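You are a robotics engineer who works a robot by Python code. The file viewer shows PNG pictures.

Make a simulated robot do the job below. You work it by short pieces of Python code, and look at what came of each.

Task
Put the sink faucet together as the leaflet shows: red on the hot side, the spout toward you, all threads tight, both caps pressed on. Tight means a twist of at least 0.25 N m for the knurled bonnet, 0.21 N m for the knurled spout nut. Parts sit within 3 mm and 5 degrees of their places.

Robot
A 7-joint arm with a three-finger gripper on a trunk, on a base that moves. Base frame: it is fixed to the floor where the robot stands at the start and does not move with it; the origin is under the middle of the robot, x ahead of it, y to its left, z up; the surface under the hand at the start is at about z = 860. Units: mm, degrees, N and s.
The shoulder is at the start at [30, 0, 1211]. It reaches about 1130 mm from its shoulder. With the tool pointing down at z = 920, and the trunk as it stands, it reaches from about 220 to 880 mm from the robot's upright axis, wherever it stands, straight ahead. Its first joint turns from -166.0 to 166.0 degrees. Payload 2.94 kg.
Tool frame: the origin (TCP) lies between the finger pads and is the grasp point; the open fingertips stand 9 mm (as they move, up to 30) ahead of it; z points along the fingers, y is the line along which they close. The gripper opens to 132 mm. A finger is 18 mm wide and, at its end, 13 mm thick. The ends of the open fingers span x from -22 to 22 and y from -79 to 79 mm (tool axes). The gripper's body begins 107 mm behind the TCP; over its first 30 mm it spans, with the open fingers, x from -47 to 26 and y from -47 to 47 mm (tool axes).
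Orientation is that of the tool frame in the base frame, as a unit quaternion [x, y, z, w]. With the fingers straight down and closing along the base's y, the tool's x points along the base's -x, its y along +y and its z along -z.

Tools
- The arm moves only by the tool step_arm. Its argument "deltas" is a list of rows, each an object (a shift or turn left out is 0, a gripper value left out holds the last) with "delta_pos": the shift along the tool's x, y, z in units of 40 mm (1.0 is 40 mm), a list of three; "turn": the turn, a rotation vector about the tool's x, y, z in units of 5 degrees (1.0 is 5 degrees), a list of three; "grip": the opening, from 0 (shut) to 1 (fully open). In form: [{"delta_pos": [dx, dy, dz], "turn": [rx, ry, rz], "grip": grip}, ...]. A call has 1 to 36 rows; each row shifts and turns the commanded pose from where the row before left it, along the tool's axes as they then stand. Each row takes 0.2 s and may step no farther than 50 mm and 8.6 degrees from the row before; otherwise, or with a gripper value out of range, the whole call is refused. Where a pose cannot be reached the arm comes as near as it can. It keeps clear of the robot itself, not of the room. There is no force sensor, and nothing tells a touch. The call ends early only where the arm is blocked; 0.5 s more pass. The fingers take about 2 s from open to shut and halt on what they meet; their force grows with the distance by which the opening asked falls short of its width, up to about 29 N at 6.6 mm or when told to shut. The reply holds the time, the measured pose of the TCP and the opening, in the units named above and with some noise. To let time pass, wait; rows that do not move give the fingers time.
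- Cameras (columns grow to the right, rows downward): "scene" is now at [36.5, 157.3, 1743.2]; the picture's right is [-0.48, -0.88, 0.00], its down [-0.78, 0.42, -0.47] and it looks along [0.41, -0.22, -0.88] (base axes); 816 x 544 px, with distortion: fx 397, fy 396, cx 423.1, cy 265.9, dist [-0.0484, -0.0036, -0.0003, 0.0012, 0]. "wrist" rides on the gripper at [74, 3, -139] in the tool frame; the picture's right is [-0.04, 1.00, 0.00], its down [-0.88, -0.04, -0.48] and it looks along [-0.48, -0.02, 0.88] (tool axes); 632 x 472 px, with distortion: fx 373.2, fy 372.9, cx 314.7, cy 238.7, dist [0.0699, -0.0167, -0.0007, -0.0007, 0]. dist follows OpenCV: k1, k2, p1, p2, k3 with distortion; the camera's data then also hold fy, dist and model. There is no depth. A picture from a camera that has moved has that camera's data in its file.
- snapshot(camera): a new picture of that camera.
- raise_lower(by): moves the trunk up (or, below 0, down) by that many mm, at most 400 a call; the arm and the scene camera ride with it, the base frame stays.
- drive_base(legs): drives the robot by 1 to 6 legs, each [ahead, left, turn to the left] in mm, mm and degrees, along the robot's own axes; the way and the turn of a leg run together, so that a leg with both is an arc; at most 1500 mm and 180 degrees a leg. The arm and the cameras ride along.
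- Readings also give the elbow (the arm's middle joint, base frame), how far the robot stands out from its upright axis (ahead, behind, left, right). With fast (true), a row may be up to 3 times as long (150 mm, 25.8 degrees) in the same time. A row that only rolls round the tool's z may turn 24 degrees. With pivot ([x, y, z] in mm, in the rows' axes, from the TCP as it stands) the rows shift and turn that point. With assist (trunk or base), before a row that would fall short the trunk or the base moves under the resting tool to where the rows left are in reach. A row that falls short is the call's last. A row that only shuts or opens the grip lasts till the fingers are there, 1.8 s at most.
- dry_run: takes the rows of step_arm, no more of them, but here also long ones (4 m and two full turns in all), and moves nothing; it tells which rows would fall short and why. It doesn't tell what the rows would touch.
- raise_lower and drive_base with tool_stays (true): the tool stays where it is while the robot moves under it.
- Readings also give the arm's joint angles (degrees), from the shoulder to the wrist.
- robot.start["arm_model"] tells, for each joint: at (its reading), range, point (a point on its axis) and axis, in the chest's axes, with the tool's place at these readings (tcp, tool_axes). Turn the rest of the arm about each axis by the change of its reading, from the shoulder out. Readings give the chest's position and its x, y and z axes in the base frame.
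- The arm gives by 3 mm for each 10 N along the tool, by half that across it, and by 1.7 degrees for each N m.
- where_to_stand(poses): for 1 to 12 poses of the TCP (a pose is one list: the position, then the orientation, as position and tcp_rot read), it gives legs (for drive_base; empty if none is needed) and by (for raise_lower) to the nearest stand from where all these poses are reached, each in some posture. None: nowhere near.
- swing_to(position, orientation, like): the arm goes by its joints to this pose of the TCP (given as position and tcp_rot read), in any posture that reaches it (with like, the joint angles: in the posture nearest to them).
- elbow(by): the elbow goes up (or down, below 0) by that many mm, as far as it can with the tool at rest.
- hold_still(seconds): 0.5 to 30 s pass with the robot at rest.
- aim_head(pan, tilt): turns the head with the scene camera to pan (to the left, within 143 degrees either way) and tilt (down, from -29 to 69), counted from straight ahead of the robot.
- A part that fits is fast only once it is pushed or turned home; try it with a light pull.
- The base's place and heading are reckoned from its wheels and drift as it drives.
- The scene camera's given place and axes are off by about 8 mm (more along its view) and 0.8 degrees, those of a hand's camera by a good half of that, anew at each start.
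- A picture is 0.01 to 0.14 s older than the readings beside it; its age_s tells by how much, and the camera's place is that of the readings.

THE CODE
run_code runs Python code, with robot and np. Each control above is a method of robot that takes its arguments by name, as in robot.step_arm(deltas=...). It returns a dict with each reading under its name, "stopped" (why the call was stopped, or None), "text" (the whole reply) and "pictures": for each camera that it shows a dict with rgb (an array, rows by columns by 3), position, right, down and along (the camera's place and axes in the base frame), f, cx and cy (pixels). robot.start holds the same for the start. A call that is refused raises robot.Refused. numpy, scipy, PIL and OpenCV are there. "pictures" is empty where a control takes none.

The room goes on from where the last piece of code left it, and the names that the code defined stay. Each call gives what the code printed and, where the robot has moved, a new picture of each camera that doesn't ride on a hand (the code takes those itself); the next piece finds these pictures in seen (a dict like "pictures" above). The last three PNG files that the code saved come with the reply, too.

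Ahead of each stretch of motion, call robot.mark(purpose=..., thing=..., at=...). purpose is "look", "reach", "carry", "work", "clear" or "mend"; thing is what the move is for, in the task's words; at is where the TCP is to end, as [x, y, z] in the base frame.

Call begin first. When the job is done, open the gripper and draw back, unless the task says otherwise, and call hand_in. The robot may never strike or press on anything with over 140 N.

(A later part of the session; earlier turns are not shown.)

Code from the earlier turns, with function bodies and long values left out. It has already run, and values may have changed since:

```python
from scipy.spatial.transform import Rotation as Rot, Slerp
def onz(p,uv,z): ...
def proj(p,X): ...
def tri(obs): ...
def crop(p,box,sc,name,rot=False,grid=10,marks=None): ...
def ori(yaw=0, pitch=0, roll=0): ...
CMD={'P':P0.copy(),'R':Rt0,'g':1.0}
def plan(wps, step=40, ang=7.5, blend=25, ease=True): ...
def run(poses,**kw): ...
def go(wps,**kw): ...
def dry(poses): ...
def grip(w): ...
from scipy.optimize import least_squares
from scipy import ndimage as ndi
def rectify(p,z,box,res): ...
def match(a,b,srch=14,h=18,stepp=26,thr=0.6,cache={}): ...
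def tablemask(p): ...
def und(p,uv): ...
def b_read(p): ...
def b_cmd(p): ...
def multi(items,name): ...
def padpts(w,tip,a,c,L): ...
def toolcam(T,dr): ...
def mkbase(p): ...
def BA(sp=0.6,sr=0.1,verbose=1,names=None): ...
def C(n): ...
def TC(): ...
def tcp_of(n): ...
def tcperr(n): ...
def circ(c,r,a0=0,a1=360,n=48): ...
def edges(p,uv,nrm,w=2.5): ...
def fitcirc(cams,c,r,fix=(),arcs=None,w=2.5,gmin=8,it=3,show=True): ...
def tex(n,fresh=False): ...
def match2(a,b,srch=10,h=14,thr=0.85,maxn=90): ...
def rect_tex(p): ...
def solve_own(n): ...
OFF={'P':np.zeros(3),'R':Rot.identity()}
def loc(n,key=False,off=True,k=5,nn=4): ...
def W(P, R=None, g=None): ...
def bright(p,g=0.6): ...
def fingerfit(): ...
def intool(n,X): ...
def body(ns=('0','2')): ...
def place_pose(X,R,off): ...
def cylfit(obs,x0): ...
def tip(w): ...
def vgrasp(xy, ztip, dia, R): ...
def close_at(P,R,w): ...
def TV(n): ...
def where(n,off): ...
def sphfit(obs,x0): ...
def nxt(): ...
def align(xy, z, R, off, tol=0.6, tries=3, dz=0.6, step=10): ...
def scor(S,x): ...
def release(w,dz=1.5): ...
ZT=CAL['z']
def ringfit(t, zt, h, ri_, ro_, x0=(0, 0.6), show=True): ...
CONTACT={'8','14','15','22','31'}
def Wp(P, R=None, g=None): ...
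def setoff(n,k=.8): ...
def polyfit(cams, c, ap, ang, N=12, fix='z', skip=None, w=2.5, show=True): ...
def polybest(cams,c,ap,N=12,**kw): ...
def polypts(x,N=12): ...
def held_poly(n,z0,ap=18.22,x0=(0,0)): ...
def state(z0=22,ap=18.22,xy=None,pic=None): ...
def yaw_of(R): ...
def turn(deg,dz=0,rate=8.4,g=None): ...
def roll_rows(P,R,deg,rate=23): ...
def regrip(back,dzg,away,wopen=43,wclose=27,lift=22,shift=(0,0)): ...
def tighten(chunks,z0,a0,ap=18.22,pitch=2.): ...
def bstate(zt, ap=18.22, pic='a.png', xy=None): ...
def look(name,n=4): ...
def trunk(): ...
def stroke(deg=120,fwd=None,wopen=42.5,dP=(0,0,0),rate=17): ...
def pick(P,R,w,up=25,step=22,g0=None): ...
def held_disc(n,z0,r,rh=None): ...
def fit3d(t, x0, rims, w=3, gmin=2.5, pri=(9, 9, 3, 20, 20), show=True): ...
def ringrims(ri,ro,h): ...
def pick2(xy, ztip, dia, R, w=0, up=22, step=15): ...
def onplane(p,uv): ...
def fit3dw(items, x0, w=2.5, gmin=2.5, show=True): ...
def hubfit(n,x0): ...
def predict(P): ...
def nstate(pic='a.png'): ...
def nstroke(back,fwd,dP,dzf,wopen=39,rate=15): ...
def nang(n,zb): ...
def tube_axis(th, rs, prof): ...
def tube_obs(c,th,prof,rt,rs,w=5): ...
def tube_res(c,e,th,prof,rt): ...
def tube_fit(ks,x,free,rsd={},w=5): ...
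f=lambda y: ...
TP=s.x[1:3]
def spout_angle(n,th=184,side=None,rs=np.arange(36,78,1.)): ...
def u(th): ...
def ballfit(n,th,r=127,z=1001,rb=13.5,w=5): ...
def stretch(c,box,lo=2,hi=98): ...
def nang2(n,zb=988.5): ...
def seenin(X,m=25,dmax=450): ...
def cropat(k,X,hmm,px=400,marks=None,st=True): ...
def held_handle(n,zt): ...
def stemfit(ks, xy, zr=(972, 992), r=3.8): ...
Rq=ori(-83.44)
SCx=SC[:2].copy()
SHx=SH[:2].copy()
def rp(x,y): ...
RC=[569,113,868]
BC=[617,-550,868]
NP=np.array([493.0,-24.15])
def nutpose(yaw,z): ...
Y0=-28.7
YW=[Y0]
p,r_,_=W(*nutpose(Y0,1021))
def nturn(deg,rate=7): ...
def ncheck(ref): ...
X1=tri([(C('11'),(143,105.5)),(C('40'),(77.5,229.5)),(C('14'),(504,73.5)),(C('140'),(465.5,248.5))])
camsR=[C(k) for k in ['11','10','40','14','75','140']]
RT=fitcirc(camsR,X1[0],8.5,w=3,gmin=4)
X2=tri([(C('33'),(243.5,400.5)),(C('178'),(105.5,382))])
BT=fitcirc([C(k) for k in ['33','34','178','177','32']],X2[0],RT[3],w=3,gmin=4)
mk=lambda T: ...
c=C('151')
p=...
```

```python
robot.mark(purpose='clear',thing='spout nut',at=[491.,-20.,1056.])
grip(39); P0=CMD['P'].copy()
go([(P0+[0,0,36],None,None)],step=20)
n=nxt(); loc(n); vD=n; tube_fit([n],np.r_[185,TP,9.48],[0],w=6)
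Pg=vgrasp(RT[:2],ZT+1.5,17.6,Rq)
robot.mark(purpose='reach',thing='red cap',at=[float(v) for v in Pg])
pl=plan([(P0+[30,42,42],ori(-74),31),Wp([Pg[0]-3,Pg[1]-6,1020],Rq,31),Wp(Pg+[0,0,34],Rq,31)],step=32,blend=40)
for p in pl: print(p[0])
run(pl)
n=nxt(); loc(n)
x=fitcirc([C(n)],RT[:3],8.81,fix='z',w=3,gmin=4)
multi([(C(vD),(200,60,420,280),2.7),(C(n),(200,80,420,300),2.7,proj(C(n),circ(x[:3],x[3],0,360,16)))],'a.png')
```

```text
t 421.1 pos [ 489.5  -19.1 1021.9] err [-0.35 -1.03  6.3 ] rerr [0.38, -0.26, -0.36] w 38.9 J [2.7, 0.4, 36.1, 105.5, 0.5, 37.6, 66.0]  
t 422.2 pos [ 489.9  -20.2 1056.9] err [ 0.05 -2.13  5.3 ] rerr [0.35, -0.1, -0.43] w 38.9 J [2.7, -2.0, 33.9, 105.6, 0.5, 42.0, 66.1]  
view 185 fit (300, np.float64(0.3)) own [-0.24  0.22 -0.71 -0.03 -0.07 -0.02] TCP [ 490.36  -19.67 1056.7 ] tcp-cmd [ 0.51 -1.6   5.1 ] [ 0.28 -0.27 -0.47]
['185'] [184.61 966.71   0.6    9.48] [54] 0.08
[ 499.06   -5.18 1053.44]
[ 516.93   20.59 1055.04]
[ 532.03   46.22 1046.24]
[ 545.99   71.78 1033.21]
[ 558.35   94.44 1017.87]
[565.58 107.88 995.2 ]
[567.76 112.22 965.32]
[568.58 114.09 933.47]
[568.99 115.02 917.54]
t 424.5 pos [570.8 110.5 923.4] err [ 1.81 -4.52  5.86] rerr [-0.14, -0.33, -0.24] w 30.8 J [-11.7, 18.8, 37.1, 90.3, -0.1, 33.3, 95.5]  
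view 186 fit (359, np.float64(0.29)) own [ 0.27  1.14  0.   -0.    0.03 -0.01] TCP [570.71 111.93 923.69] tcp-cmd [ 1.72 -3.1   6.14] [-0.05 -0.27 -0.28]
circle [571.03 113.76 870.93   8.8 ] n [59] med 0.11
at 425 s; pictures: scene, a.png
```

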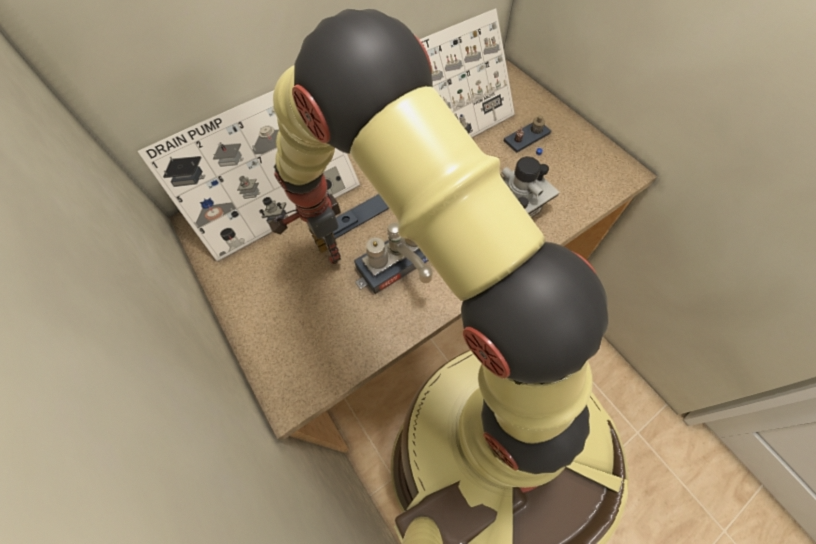

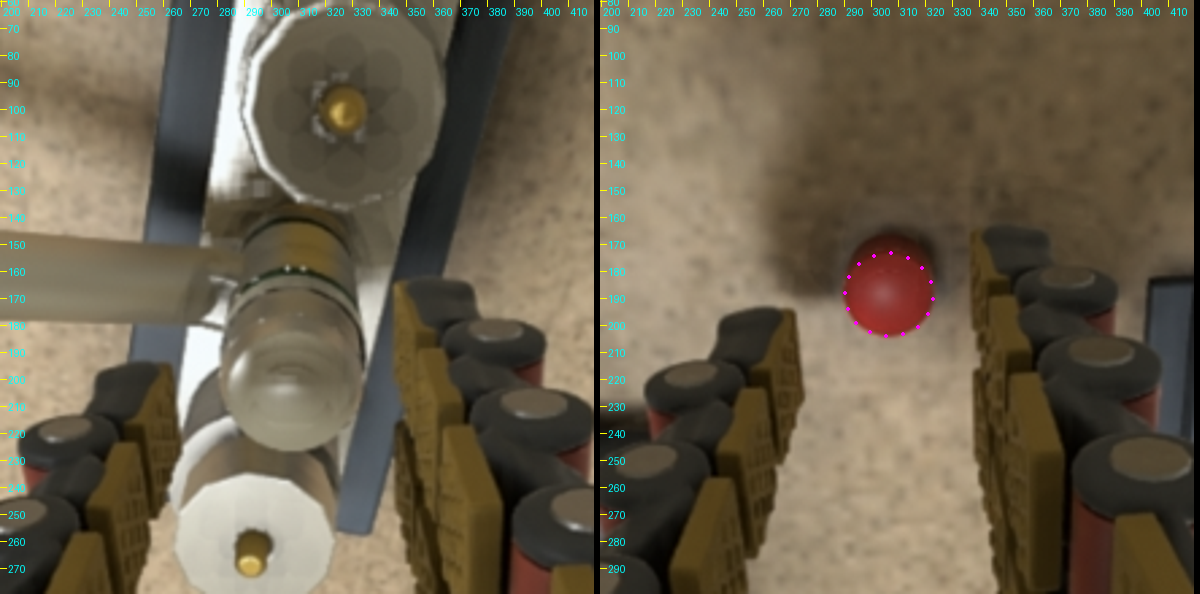

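```python
setoff(n,.9); ng=pick2(RT[:2],ZT+1.8,17.6,Rq,up=18)
offC=intool(ng,[*RT[:2],ZT]); print('off',offC); zt=offC[2]-12.0
def held_cap(n,zt):
    t=TV(n); x,mk=fit3d(t,[0,.5,zt,0,0],[(0,8.81,[(-60,60),(120,240)]),(12,8.81,[(-50,50)])],pri=(9,9,1,10,10)); return x,mk
x,mk=held_cap(ng,zt)
crop(bright(C(ng),.8),(255,160,355,260),8,'a.png',marks=mk)
```

```text
t 425.8 pos [570.5 114.6 889.8] err [ 1.7  -2.12  5.27] rerr [-0.16, -0.42, -0.32] w 30.8 J [-12.0, 21.9, 38.3, 88.9, -0.2, 30.3, 95.9]  
view 187 fit (380, np.float64(0.32)) own [ 0.88  0.69  0.15  0.08  0.   -0.06] TCP [571.11 115.08 890.33] tcp-cmd [ 2.31 -1.64  5.8 ] [-0.06 -0.36 -0.37]
   to go [-0.6  -1.35 -0.36]
t 427.2 pos [570.7 113.2 890.6] err [ 2.46 -2.19  6.45] rerr [-0.25, -0.36, -0.35] w 16.6 J [-11.8, 21.9, 38.4, 88.9, -0.3, 30.3, 95.8]  
view 188 fit (359, np.float64(0.3)) own [ 0.06 -0.37 -0.64  0.07 -0.01  0.  ] TCP [570.81 113.4  889.67] tcp-cmd [ 2.56 -1.99  5.52] [-0.13 -0.35 -0.4 ]
off [ 0.44  0.11 30.75]
pose [ 1.06  0.81 17.12  1.33 -1.03] n [48, 21] med 0.1
at 427 s; pictures: scene, a.png
```

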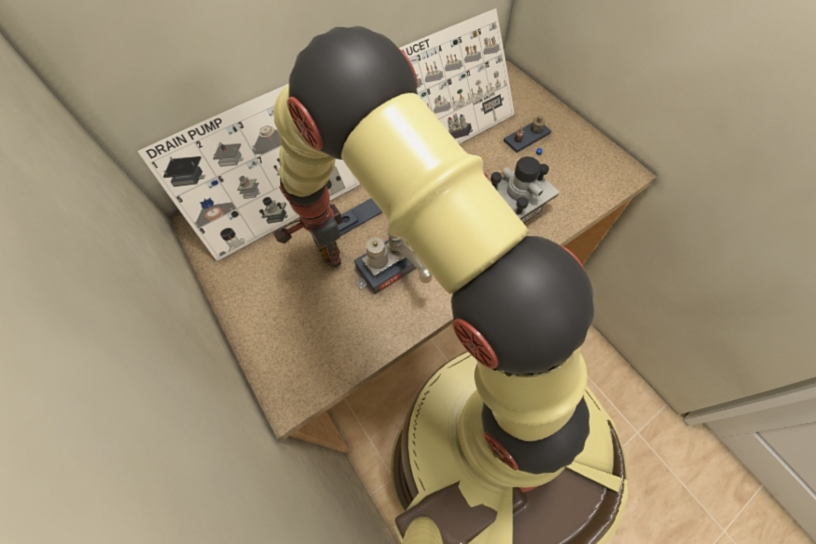

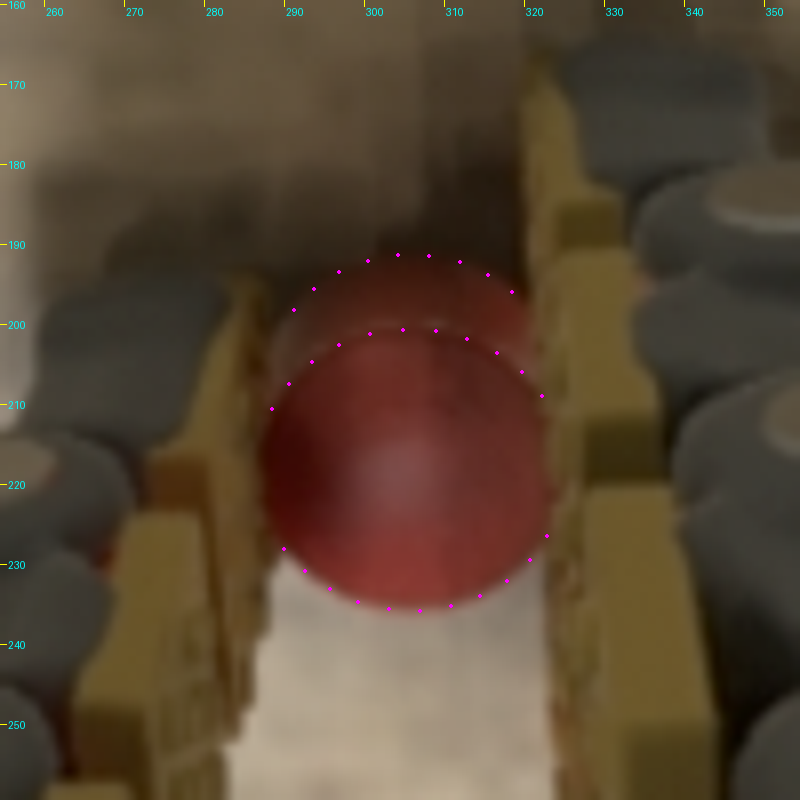

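```python
def held_cap(n,zt):
    t=TV(n); x=fitcirc([t],[0,.6,zt],8.81,fix='z',arcs=[[(-60,60),(120,240)]],w=3,gmin=2); return x
x=held_cap(ng,zt); offC[:2]=x[:2]
Pt=place_pose([*SHx,1001.5],Rq,offC)
robot.mark(purpose='carry',thing='red cap',at=[float(v) for v in place_pose([*SHx,986],Rq,offC)])
P0=CMD['P'].copy()
pl=plan([(P0+[0,0,6],None,None)],step=6,ease=False)
sv=dict(CMD); CMD['P']=pl[-1][0]
pl+=plan([(P0+[-6,-6,110],None,None),Wp([Pt[0]+38,Pt[1]+40,1052],Rq),Wp([Pt[0]+3,Pt[1]+3,1052],Rq),Wp(Pt,Rq)],step=32,blend=35)
CMD.update(sv)
for p in pl: print(p[0])
run(pl); n=nxt(); loc(n)
x=held_cap(n,zt); offC[:2]=x[:2]; print(where(n,offC),where(n,offC)[:2]-SHx)
crop(bright(C(n),.8),(220,120,400,300),5,'a.png',marks=proj(TV(n),circ(x[:3],x[3],0,360,16)))
```

```text
circle [ 0.27  0.72 18.75  8.95] n [39] med 0.14
[568.24 115.39 890.15]
[567.34 114.48 905.91]
[565.52 112.67 937.42]
[563.41 110.54 968.72]
[556.42 103.3  996.58]
[ 543.01   89.31 1019.92]
[ 526.52   72.07 1039.71]
[ 506.7    51.08 1046.8 ]
[ 487.75   30.95 1041.99]
[ 485.03   28.24 1027.14]
t 429.8 pos [ 485.4   28.9 1032.8] err [0.37 0.66 5.66] rerr [0.09, -0.08, -0.4] w 16.6 J [-3.2, -1.0, 35.5, 106.2, 0.3, 38.9, 86.8]  
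view 189 fit (331, np.float64(0.25)) own [ 0.38 -0.94 -0.52 -0.01  0.    0.05] TCP [ 485.62   27.33 1032.71] tcp-cmd [ 0.59 -0.91  5.58] [ 0.1  -0.11 -0.29]
circle [ 0.28  0.77 18.75  8.92] n [38] med 0.08
[ 486.41   27.75 1001.97] [-0.4   1.01]
at 430 s; pictures: scene, a.png
```

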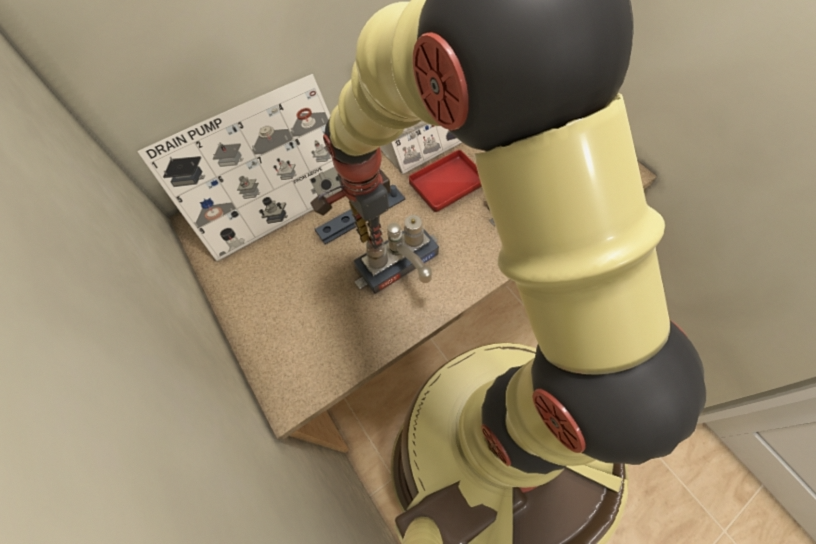

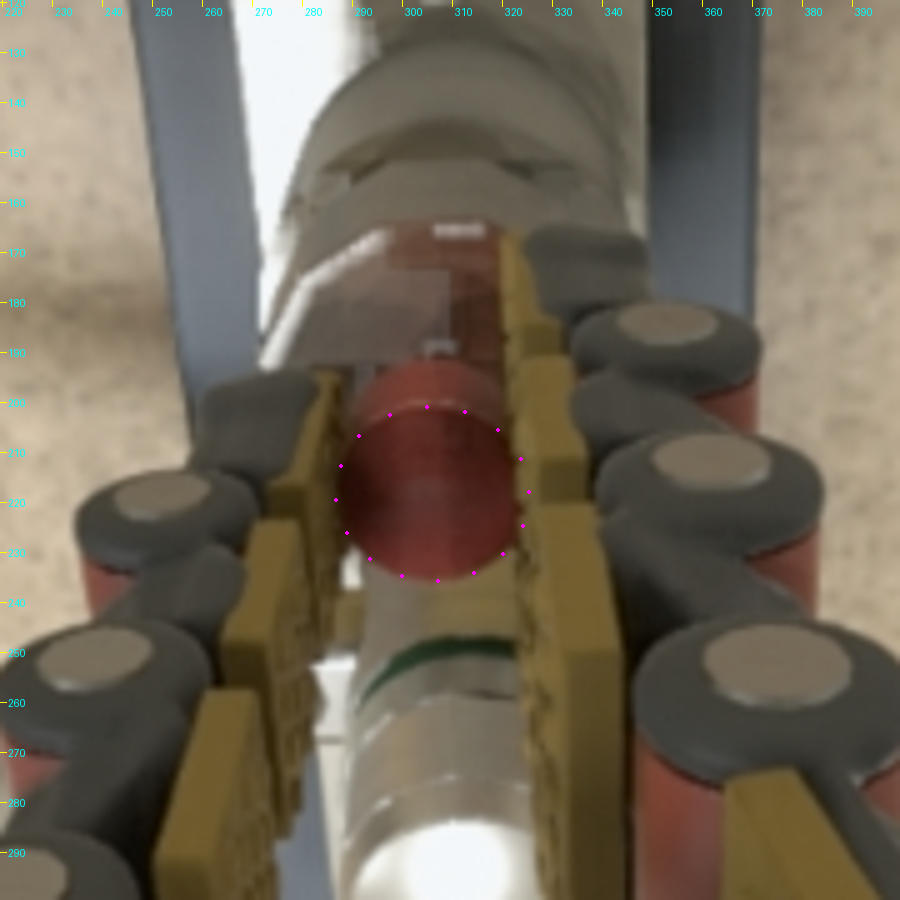

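```python
for k,xy in (('181',SHx),('185',SHx),('182',SHx),('174',SCx),('175',SCx),('185',SCx),('180',SCx)):
    c=C(k); az=np.degrees(np.arctan2(c['position'][1]-xy[1],c['position'][0]-xy[0]))
    print(k,end=' '); fitcirc([c],[*xy,995.2],3.85,fix='z',arcs=[[(az+75,az+285)]],w=2,gmin=3)
```

```text
181 circle [487.12  26.89 995.2    3.91] n [35] med 0.11
185 circle [486.28  27.   995.2    4.58] n [31] med 0.23
182 circle [487.04  26.89 995.2    3.79] n [27] med 0.12
174 circle [498.75 -74.04 995.2    3.94] n [35] med 0.09
175 circle [498.76 -74.03 995.2    3.98] n [34] med 0.17
185 circle [498.76 -74.31 995.2    3.84] n [35] med 0.08
180 circle [498.8  -74.88 995.2    3.7 ] n [34] med 0.24
at 430 s; pictures: none, as the robot has not moved
```

```python
SHx=np.array([487.0,26.8]); SCx=np.array([498.77,-74.15])
setoff(n,.85)
n,ok=align(SHx,997.6,Rq,offC,tol=.7,tries=2,dz=.4,step=4)
if ok:
    go([(CMD['P']+[0,0,-4.5],None,None)],step=2.5)
    n=nxt(); CONTACT.add(n); loc(n,off=False); x=held_cap(n,zt); print(where(n,offC),where(n,offC)[:2]-SHx)
crop(bright(C(n),.8),(220,120,400,300),5,'a.png',marks=proj(TV(n),circ([*offC[:2],zt],8.9,0,360,16)))
```

```text
t 430.5 pos [ 486.6   26.  1027.9] err [ 0.97 -1.43  5.08] rerr [0.11, 0.05, -0.49] w 16.6 J [-3.0, -0.5, 35.8, 106.0, 0.3, 38.5, 86.5]  
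view 190 fit (325, np.float64(0.24)) own [-0.99 -0.56  0.2   0.06 -0.06  0.04] TCP [ 486.29   25.63 1027.71] tcp-cmd [ 0.66 -1.8   4.89] [ 0.18 -0.06 -0.39]
   end [487.03  26.07 996.97] miss [ 0.03 -0.73]
t 431.0 pos [ 485.2   27.3 1027.8] err [-0.37 -0.89  4.79] rerr [0.14, -0.09, -0.51] w 16.6 J [-3.1, -0.6, 35.8, 106.0, 0.3, 38.5, 86.7]  
view 191 fit (330, np.float64(0.24)) own [ 0.37 -0.52 -0.01  0.04 -0.05  0.06] TCP [ 486.33   26.21 1028.38] tcp-cmd [ 0.77 -1.98  5.37] [ 0.18 -0.13 -0.44]
   end [487.13  26.64 997.64] miss [ 0.13 -0.16]
t 431.8 pos [ 486.8   28.4 1023.9] err [1.23 0.21 5.39] rerr [0.14, -0.09, -0.51] w 16.6 J [-3.2, -0.2, 36.0, 105.9, 0.2, 38.0, 86.8]  
view 192 fit (329, np.float64(0.26)) own [ 0.08 -0.31 -0.05 -0.02 -0.02  0.01] TCP [ 486.71   26.83 1024.42] tcp-cmd [ 1.14 -1.36  5.91] [ 0.16 -0.11 -0.43]
circle [ 0.28  0.73 18.75  8.92] n [40] med 0.09
[487.49  27.25 993.68] [0.49 0.45]
at 432 s; pictures: scene, a.png
```

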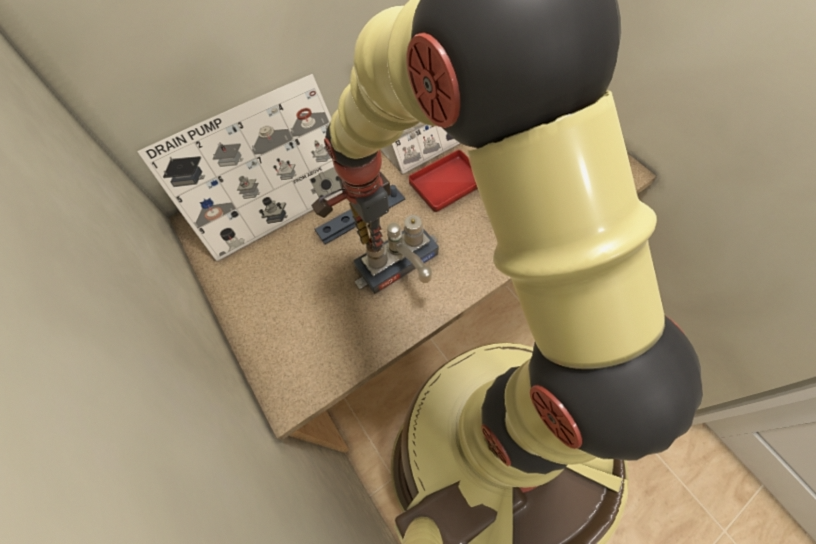

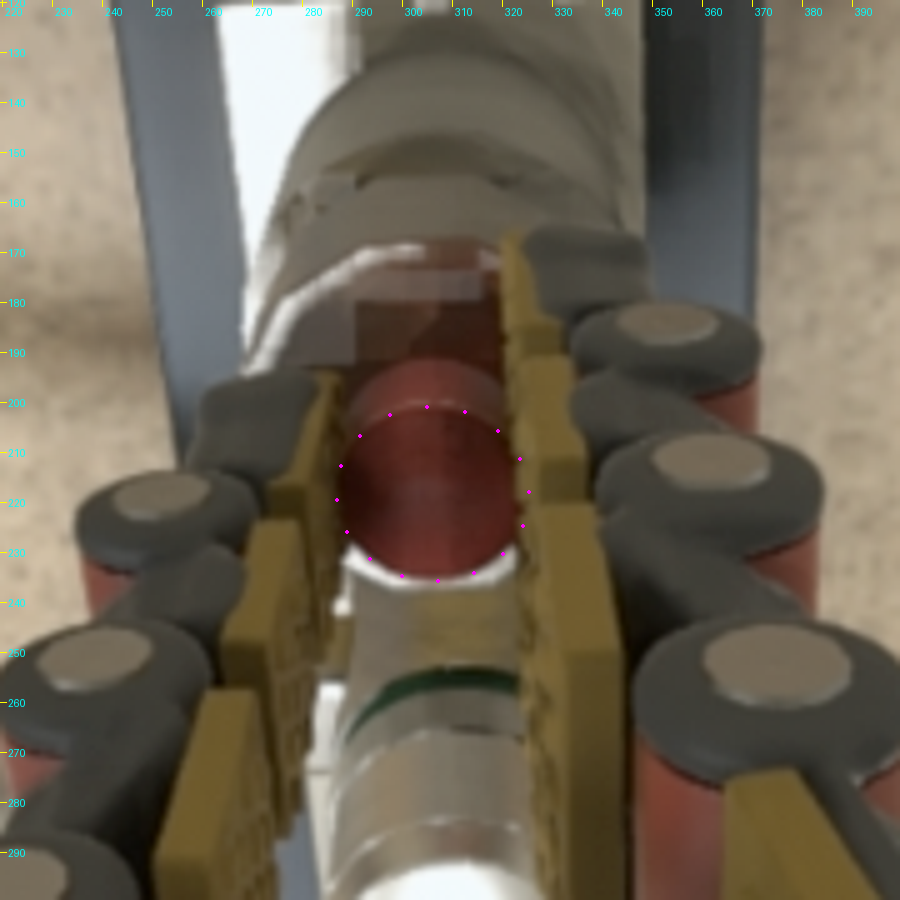

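```python
robot.mark(purpose='work',thing='red cap',at=[float(v) for v in place_pose([*SHx,986],Rq,offC)])
go([(CMD['P']+[-.3,-.3,-7.2],None,None)],step=2.5)
def capstate(xy):
    n=nxt(); CONTACT.add(n); loc(n,off=False); x=held_cap(n,zt); slip=(offC[0]-x[0])/(74/(139+zt)); print('   bottom',where(n,offC),where(n,offC)[:2]-xy,'slip',round(slip,2))
    crop(bright(C(n),.8),(220,120,400,300),5,'a.png',marks=proj(TV(n),circ([*offC[:2],zt],8.9,0,360,16))); return n
n=capstate(SHx)
```

```text
t 432.8 pos [ 487.6   27.4 1017.7] err [ 2.33 -0.49  6.39] rerr [0.14, -0.09, -0.51] w 16.6 J [-3.2, 0.2, 36.5, 105.9, 0.2, 37.0, 86.8]  
view 193 fit (323, np.float64(0.26)) own [-1.11  0.01  0.11  0.02  0.04  0.02] TCP [ 486.5    26.49 1017.54] tcp-cmd [ 1.24 -1.41  6.23] [ 0.16 -0.17 -0.42]
circle [ 0.26  0.73 18.75  8.98] n [40] med 0.07
   bottom [487.32  26.9  986.8 ] [0.32 0.1 ] slip 0.04
at 433 s; pictures: scene, a.png
```

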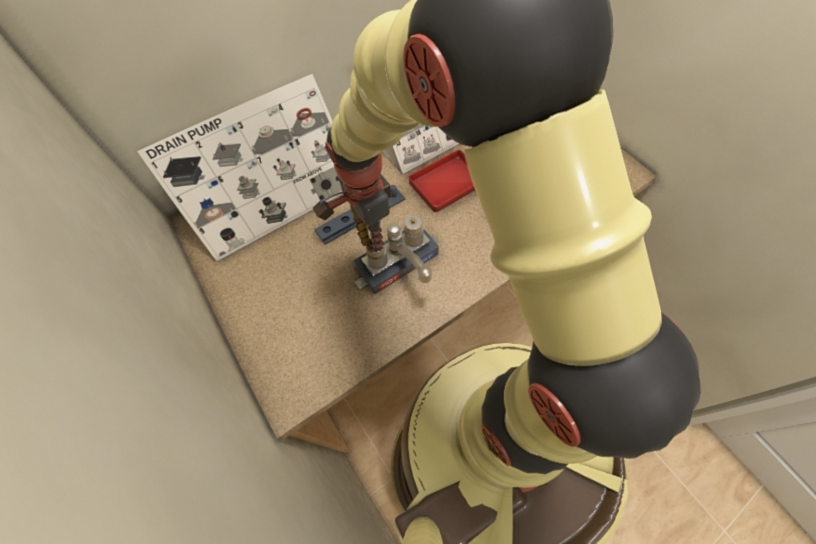

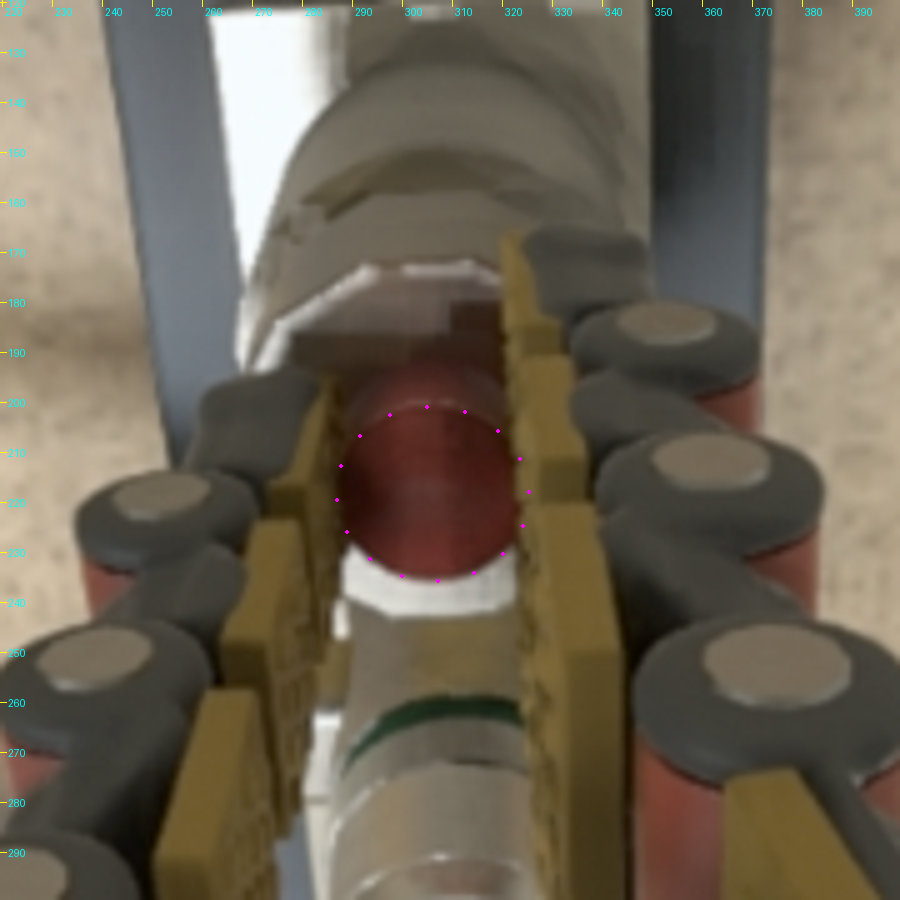

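```python
go([(CMD['P']+[-.2,0,-5],None,None)],step=2.5)
n=capstate(SHx)
```

```text
t 433.8 pos [ 487.6   27.4 1017.7] err [ 2.53 -0.49 11.39] rerr [0.15, -0.26, -0.51] w 16.6 J [-3.1, 0.4, 36.5, 105.7, 0.3, 36.9, 86.7]  
view 194 fit (329, np.float64(0.28)) own [-1.32 -0.1   0.16  0.03 -0.02  0.02] TCP [ 486.42   26.43 1017.53] tcp-cmd [ 1.36 -1.46 11.21] [ 0.18 -0.36 -0.42]
circle [ 0.26  0.73 18.75  8.97] n [39] med 0.08
   bottom [487.34  26.87 986.78] [0.34 0.07] slip 0.04
at 434 s; pictures: scene, a.png
```

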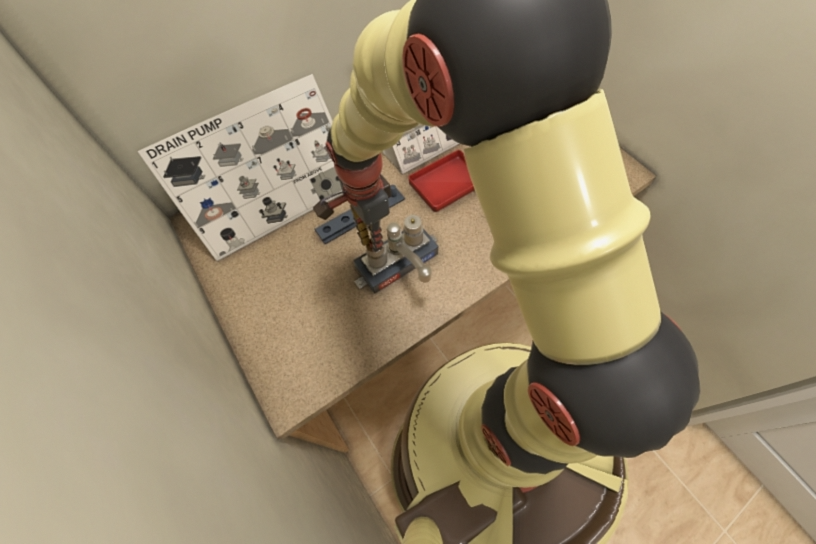

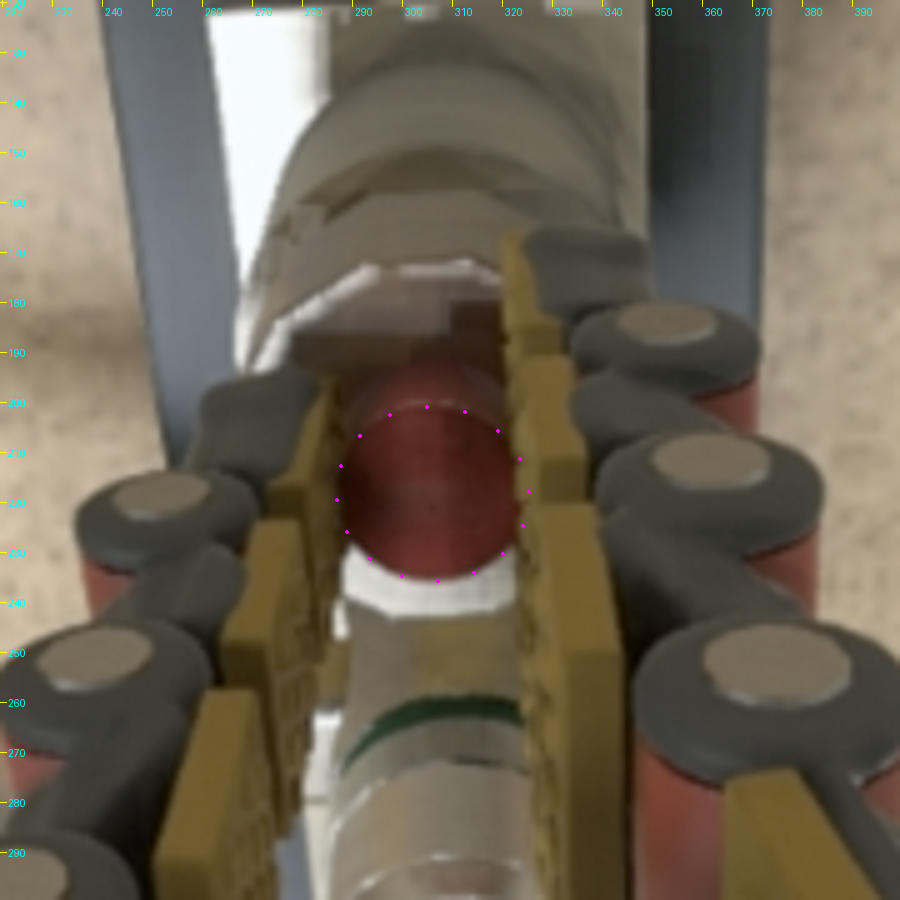

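```python
go([(CMD['P']+[0,0,-4],None,None)],step=2)
n=capstate(SHx)
```

```text
t 434.6 pos [ 487.7   27.4 1017.7] err [ 2.63 -0.49 15.39] rerr [0.15, -0.26, -0.51] w 16.6 J [-3.1, 0.7, 36.5, 105.5, 0.3, 37.0, 86.6]  
view 195 fit (329, np.float64(0.28)) own [-1.37 -0.08  0.13  0.03 -0.03  0.02] TCP [ 486.52   26.41 1017.49] tcp-cmd [ 1.45 -1.48 15.18] [ 0.19 -0.36 -0.42]
circle [ 0.25  0.74 18.75  8.98] n [40] med 0.06
   bottom [487.43  26.85 986.75] [0.43 0.05] slip 0.06
at 435 s; pictures: scene, a.png
```

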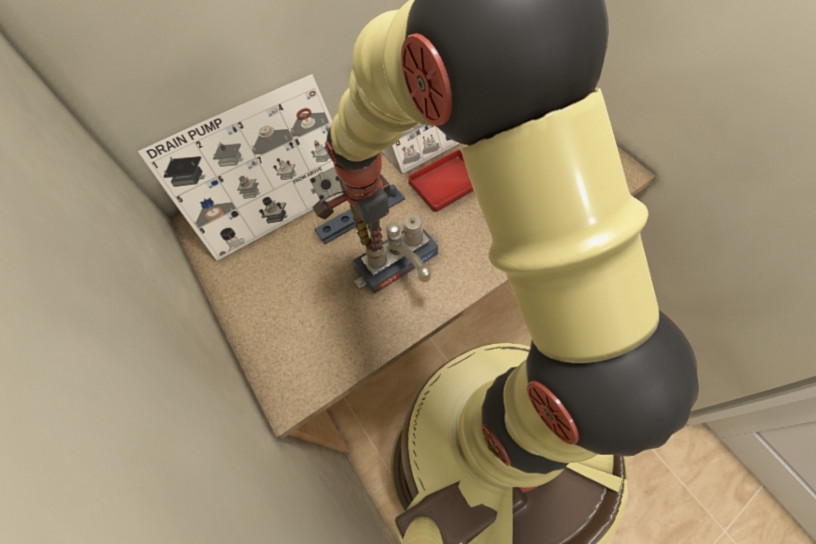

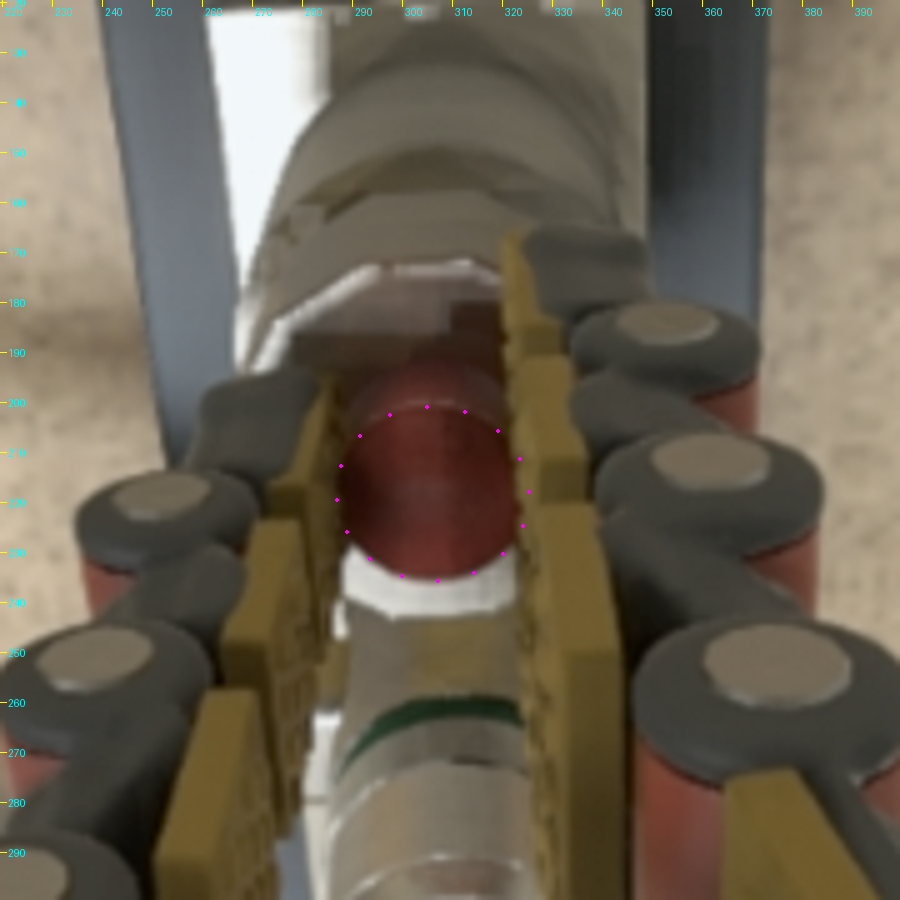

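```python
go([(CMD['P']+[0,0,11.8],None,None)],step=4)
n=capstate(SHx)
```

```text
t 435.7 pos [ 487.7   27.4 1017.7] err [ 2.63 -0.49  3.59] rerr [0.22, -0.17, -0.51] w 16.6 J [-3.1, 0.0, 36.5, 106.1, 0.4, 37.0, 86.5]  
view 196 fit (324, np.float64(0.27)) own [-1.2  -0.05  0.1   0.02  0.03  0.02] TCP [ 486.55   26.38 1017.5 ] tcp-cmd [ 1.48 -1.51  3.39] [ 0.22 -0.2  -0.42]
circle [ 0.24  0.75 18.75  8.98] n [40] med 0.08
   bottom [487.38  26.84 986.76] [0.38 0.04] slip 0.09
at 436 s; pictures: scene, a.png
```

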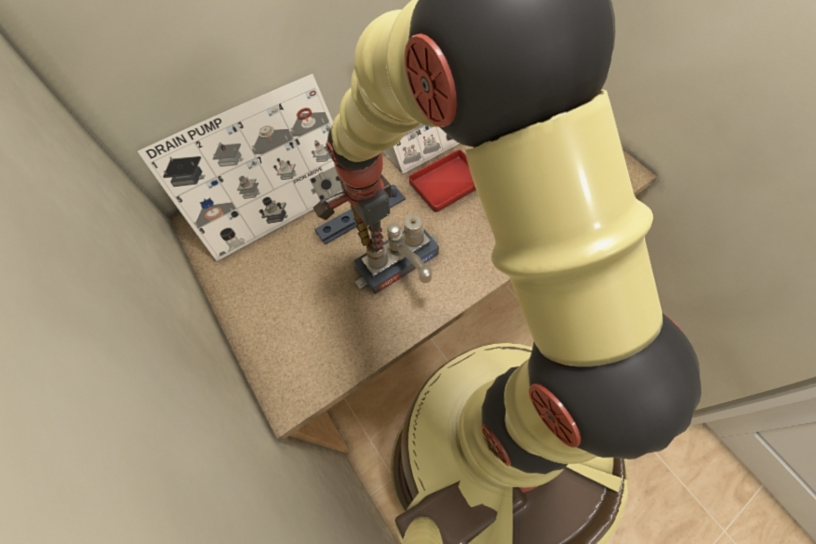

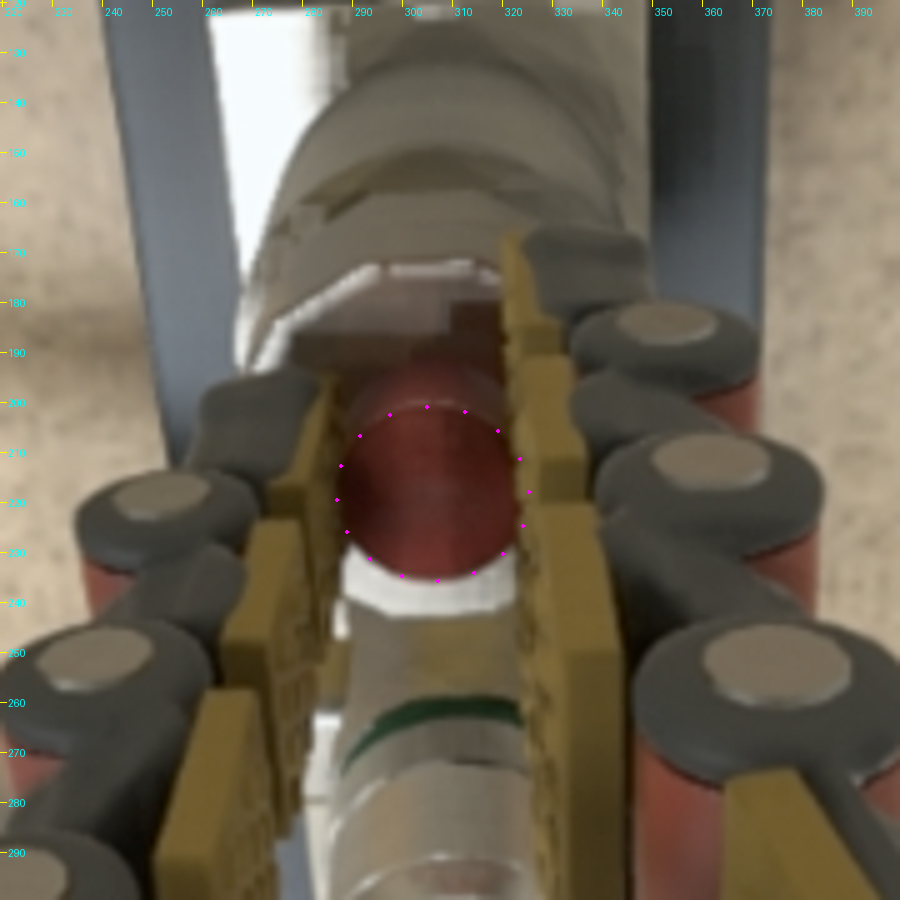

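```python
run([(CMD['P']+[0,0,1.2],CMD['R'],None)])
n=capstate(SHx)
```

```text
t 436.2 pos [ 485.    25.6 1021.3] err [-0.07 -2.29  5.99] rerr [0.22, -0.17, -0.51] w 16.6 J [-3.0, -0.1, 36.2, 106.0, 0.4, 37.5, 86.4]  
view 197 fit (325, np.float64(0.24)) own [ 0.63  0.55  0.47  0.03 -0.13  0.06] TCP [ 486.18   25.9  1021.26] tcp-cmd [ 1.11 -1.99  5.94] [ 0.27 -0.24 -0.41]
circle [ 0.23  0.75 18.75  8.97] n [40] med 0.07
   bottom [487.03  26.38 990.51] [ 0.03 -0.42] slip 0.1
at 436 s; pictures: scene, a.png
```

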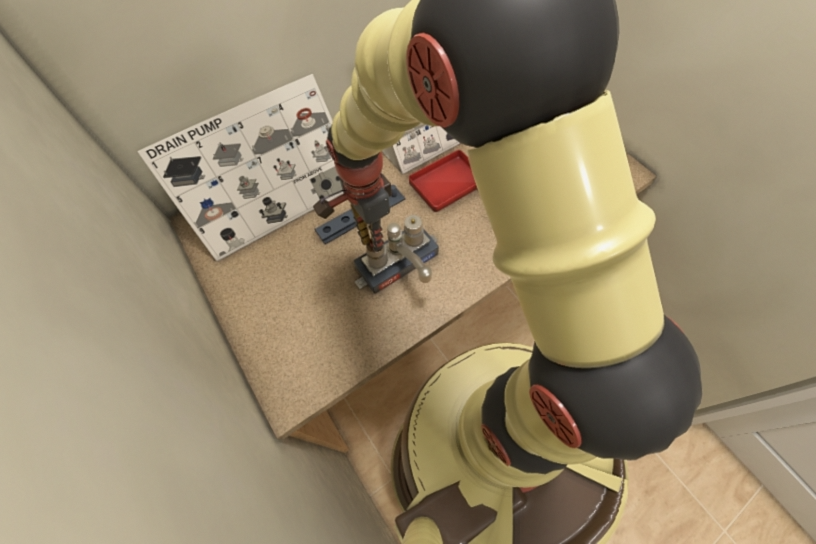

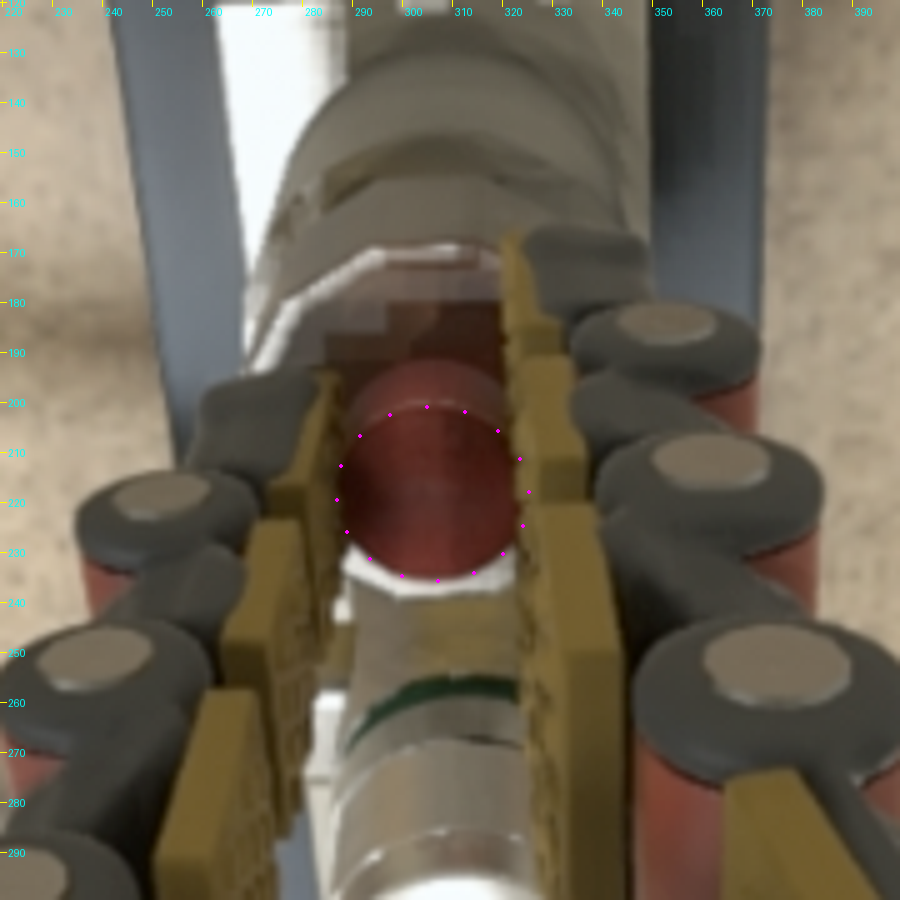

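```python
robot.mark(purpose='mend',thing='red cap',at=[float(v) for v in place_pose([*SHx,986.7],Rq,offC)])
go([(CMD['P']+[.1,.3,-12.5],None,None)],step=3)
n=capstate(SHx)
```

```text
t 437.4 pos [ 486.3   26.3 1017.6] err [ 1.13 -1.89 14.79] rerr [0.07, -0.34, -0.51] w 16.6 J [-3.2, 0.6, 36.5, 105.6, 0.1, 36.9, 87.0]  
view 198 fit (326, np.float64(0.26)) own [-0.24 -0.1  -0.63 -0.   -0.01  0.07] TCP [ 486.39   26.38 1016.93] tcp-cmd [ 1.23 -1.81 14.12] [ 0.06 -0.35 -0.44]
circle [ 0.25  0.73 18.75  8.99] n [40] med 0.09
   bottom [487.3   26.75 986.19] [ 0.3  -0.05] slip 0.08
at 437 s; pictures: scene, a.png
```

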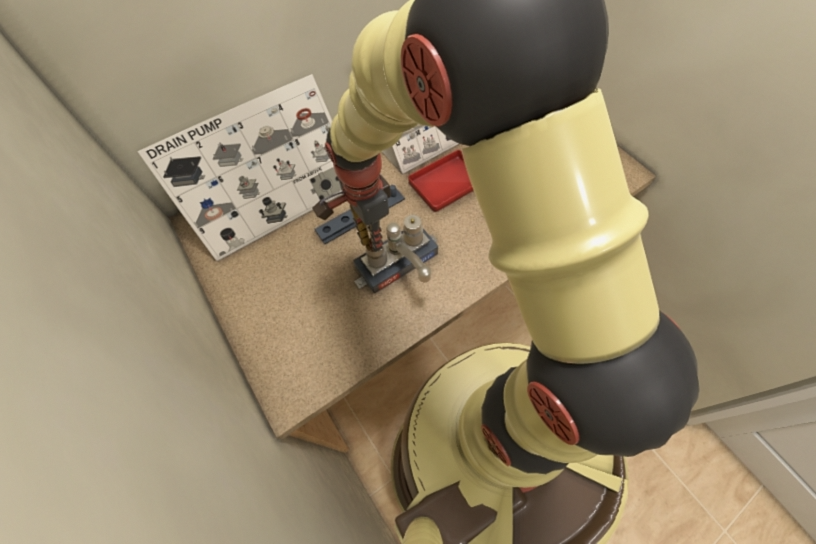

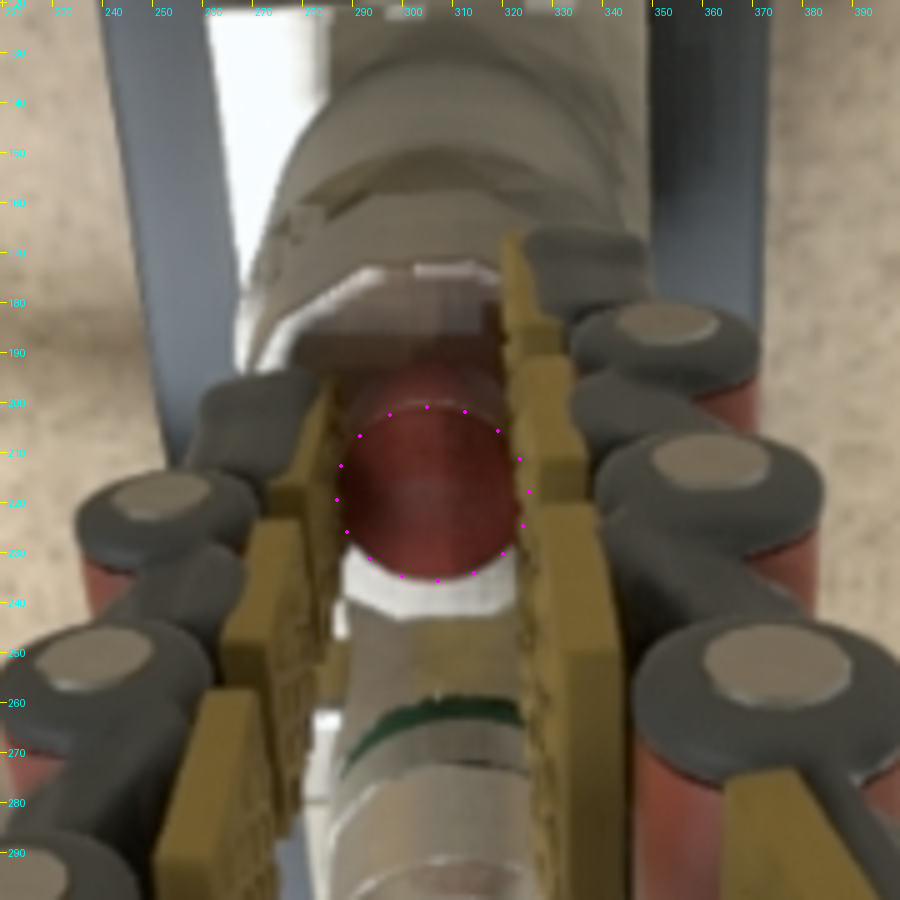

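```python
robot.mark(purpose='work',thing='red cap',at=[float(v) for v in place_pose([*SHx,986.2],Rq,offC)])
go([(CMD['P']+[0,0,9.9],None,None)],step=3.5)
n=capstate(SHx)
```

```text
t 438.6 pos [ 486.3   26.1 1018. ] err [ 1.13 -2.09  5.29] rerr [0.22, -0.17, -0.51] w 16.6 J [-3.1, 0.2, 36.4, 105.9, 0.3, 37.2, 86.6]  
view 199 fit (320, np.float64(0.27)) own [-0.14  0.41 -0.35 -0.02  0.01  0.05] TCP [ 486.48   26.13 1017.32] tcp-cmd [ 1.31 -2.06  4.61] [ 0.2  -0.08 -0.43]
circle [ 0.24  0.74 18.75  8.98] n [40] med 0.08
   bottom [487.25  26.57 986.57] [ 0.25 -0.23] slip 0.09
at 439 s; pictures: scene, a.png
```

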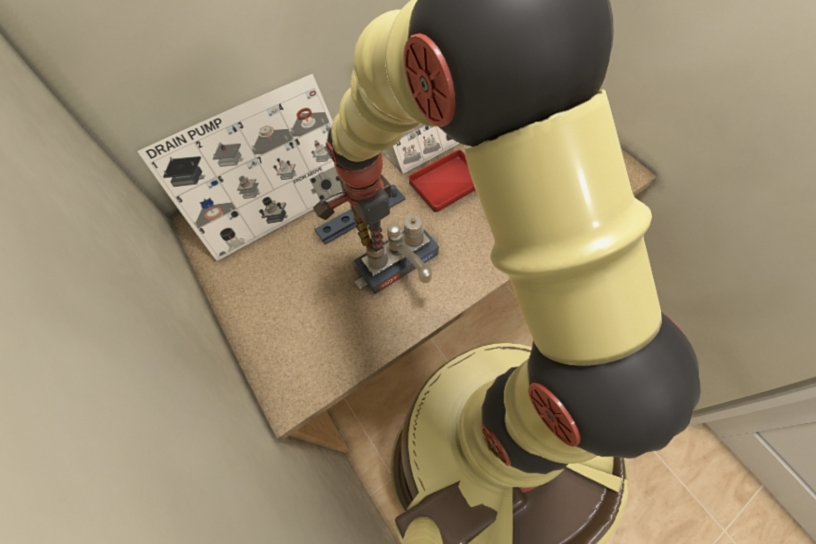

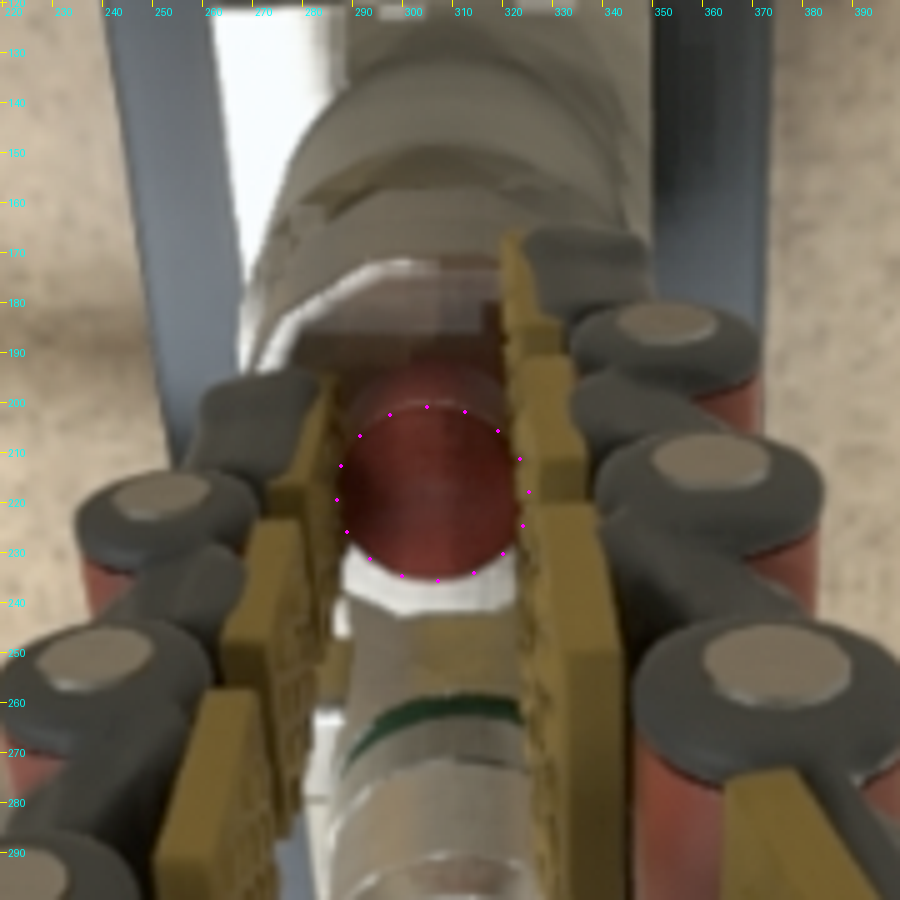

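```python
import cv2
def shift(a,b,box):
    A=cv2.cvtColor(C(a)['rgb'],cv2.COLOR_RGB2GRAY).astype(np.float32); B=cv2.cvtColor(C(b)['rgb'],cv2.COLOR_RGB2GRAY).astype(np.float32)
    x0,y0,x1,y1=box; yy,xx=np.mgrid[y0:y1,x0:x1]; T=A[y0:y1,x0:x1]
    f=lambda p: (p[2]*ndi.map_coordinates(B,[yy+p[1],xx+p[0]],order=3)+p[3]-T).ravel()
    s=least_squares(f,[0,0,1,0],loss='soft_l1',f_scale=4); return s.x[:2].round(2)
regs={'cap':(290,192,320,238),'handle far':(291,237,320,247),'nut':(290,285,320,345),'blockL':(225,90,262,170),'blockR':(345,70,380,160),'table':(80,60,200,160)}
for k in ['193','194','196','197','198','199']:
    print(k,{r:shift('195',k,b).tolist() for r,b in regs.items()})
b=(262,160,348,300)
multi([(stretch(C(k),b,1,97),b,5) for k in ['195','198','199']],'a.png')
```

```text
193 {'cap': [-0.0, -0.03], 'handle far': [0.0, -0.02], 'nut': [0.01, 0.06], 'blockL': [0.62, -0.1], 'blockR': [0.55, 0.0], 'table': [0.77, -0.03]}
194 {'cap': [-0.01, -0.04], 'handle far': [0.01, -0.01], 'nut': [0.03, 0.0], 'blockL': [0.09, 0.08], 'blockR': [0.05, 0.2], 'table': [0.0, -0.0]}
196 {'cap': [0.0, -0.0], 'handle far': [0.05, -0.04], 'nut': [-0.0, 0.0], 'blockL': [0.44, 0.1], 'blockR': [0.33, 0.01], 'table': [0.63, 0.0]}
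197 {'cap': [0.0, 0.0], 'handle far': [0.17, -3.85], 'nut': [0.39, -5.1], 'blockL': [1.84, -0.98], 'blockR': [0.23, -0.95], 'table': [2.51, -1.47]}
198 {'cap': [-0.0, 0.03], 'handle far': [0.03, 0.09], 'nut': [0.09, 0.44], 'blockL': [0.01, -0.47], 'blockR': [0.26, -0.47], 'table': [-0.04, -0.09]}
199 {'cap': [0.0, -0.01], 'handle far': [0.68, -0.6], 'nut': [0.08, -0.18], 'blockL': [0.89, -0.11], 'blockR': [0.9, -0.04], 'table': [1.03, -0.44]}
at 439 s; pictures: a.png
```

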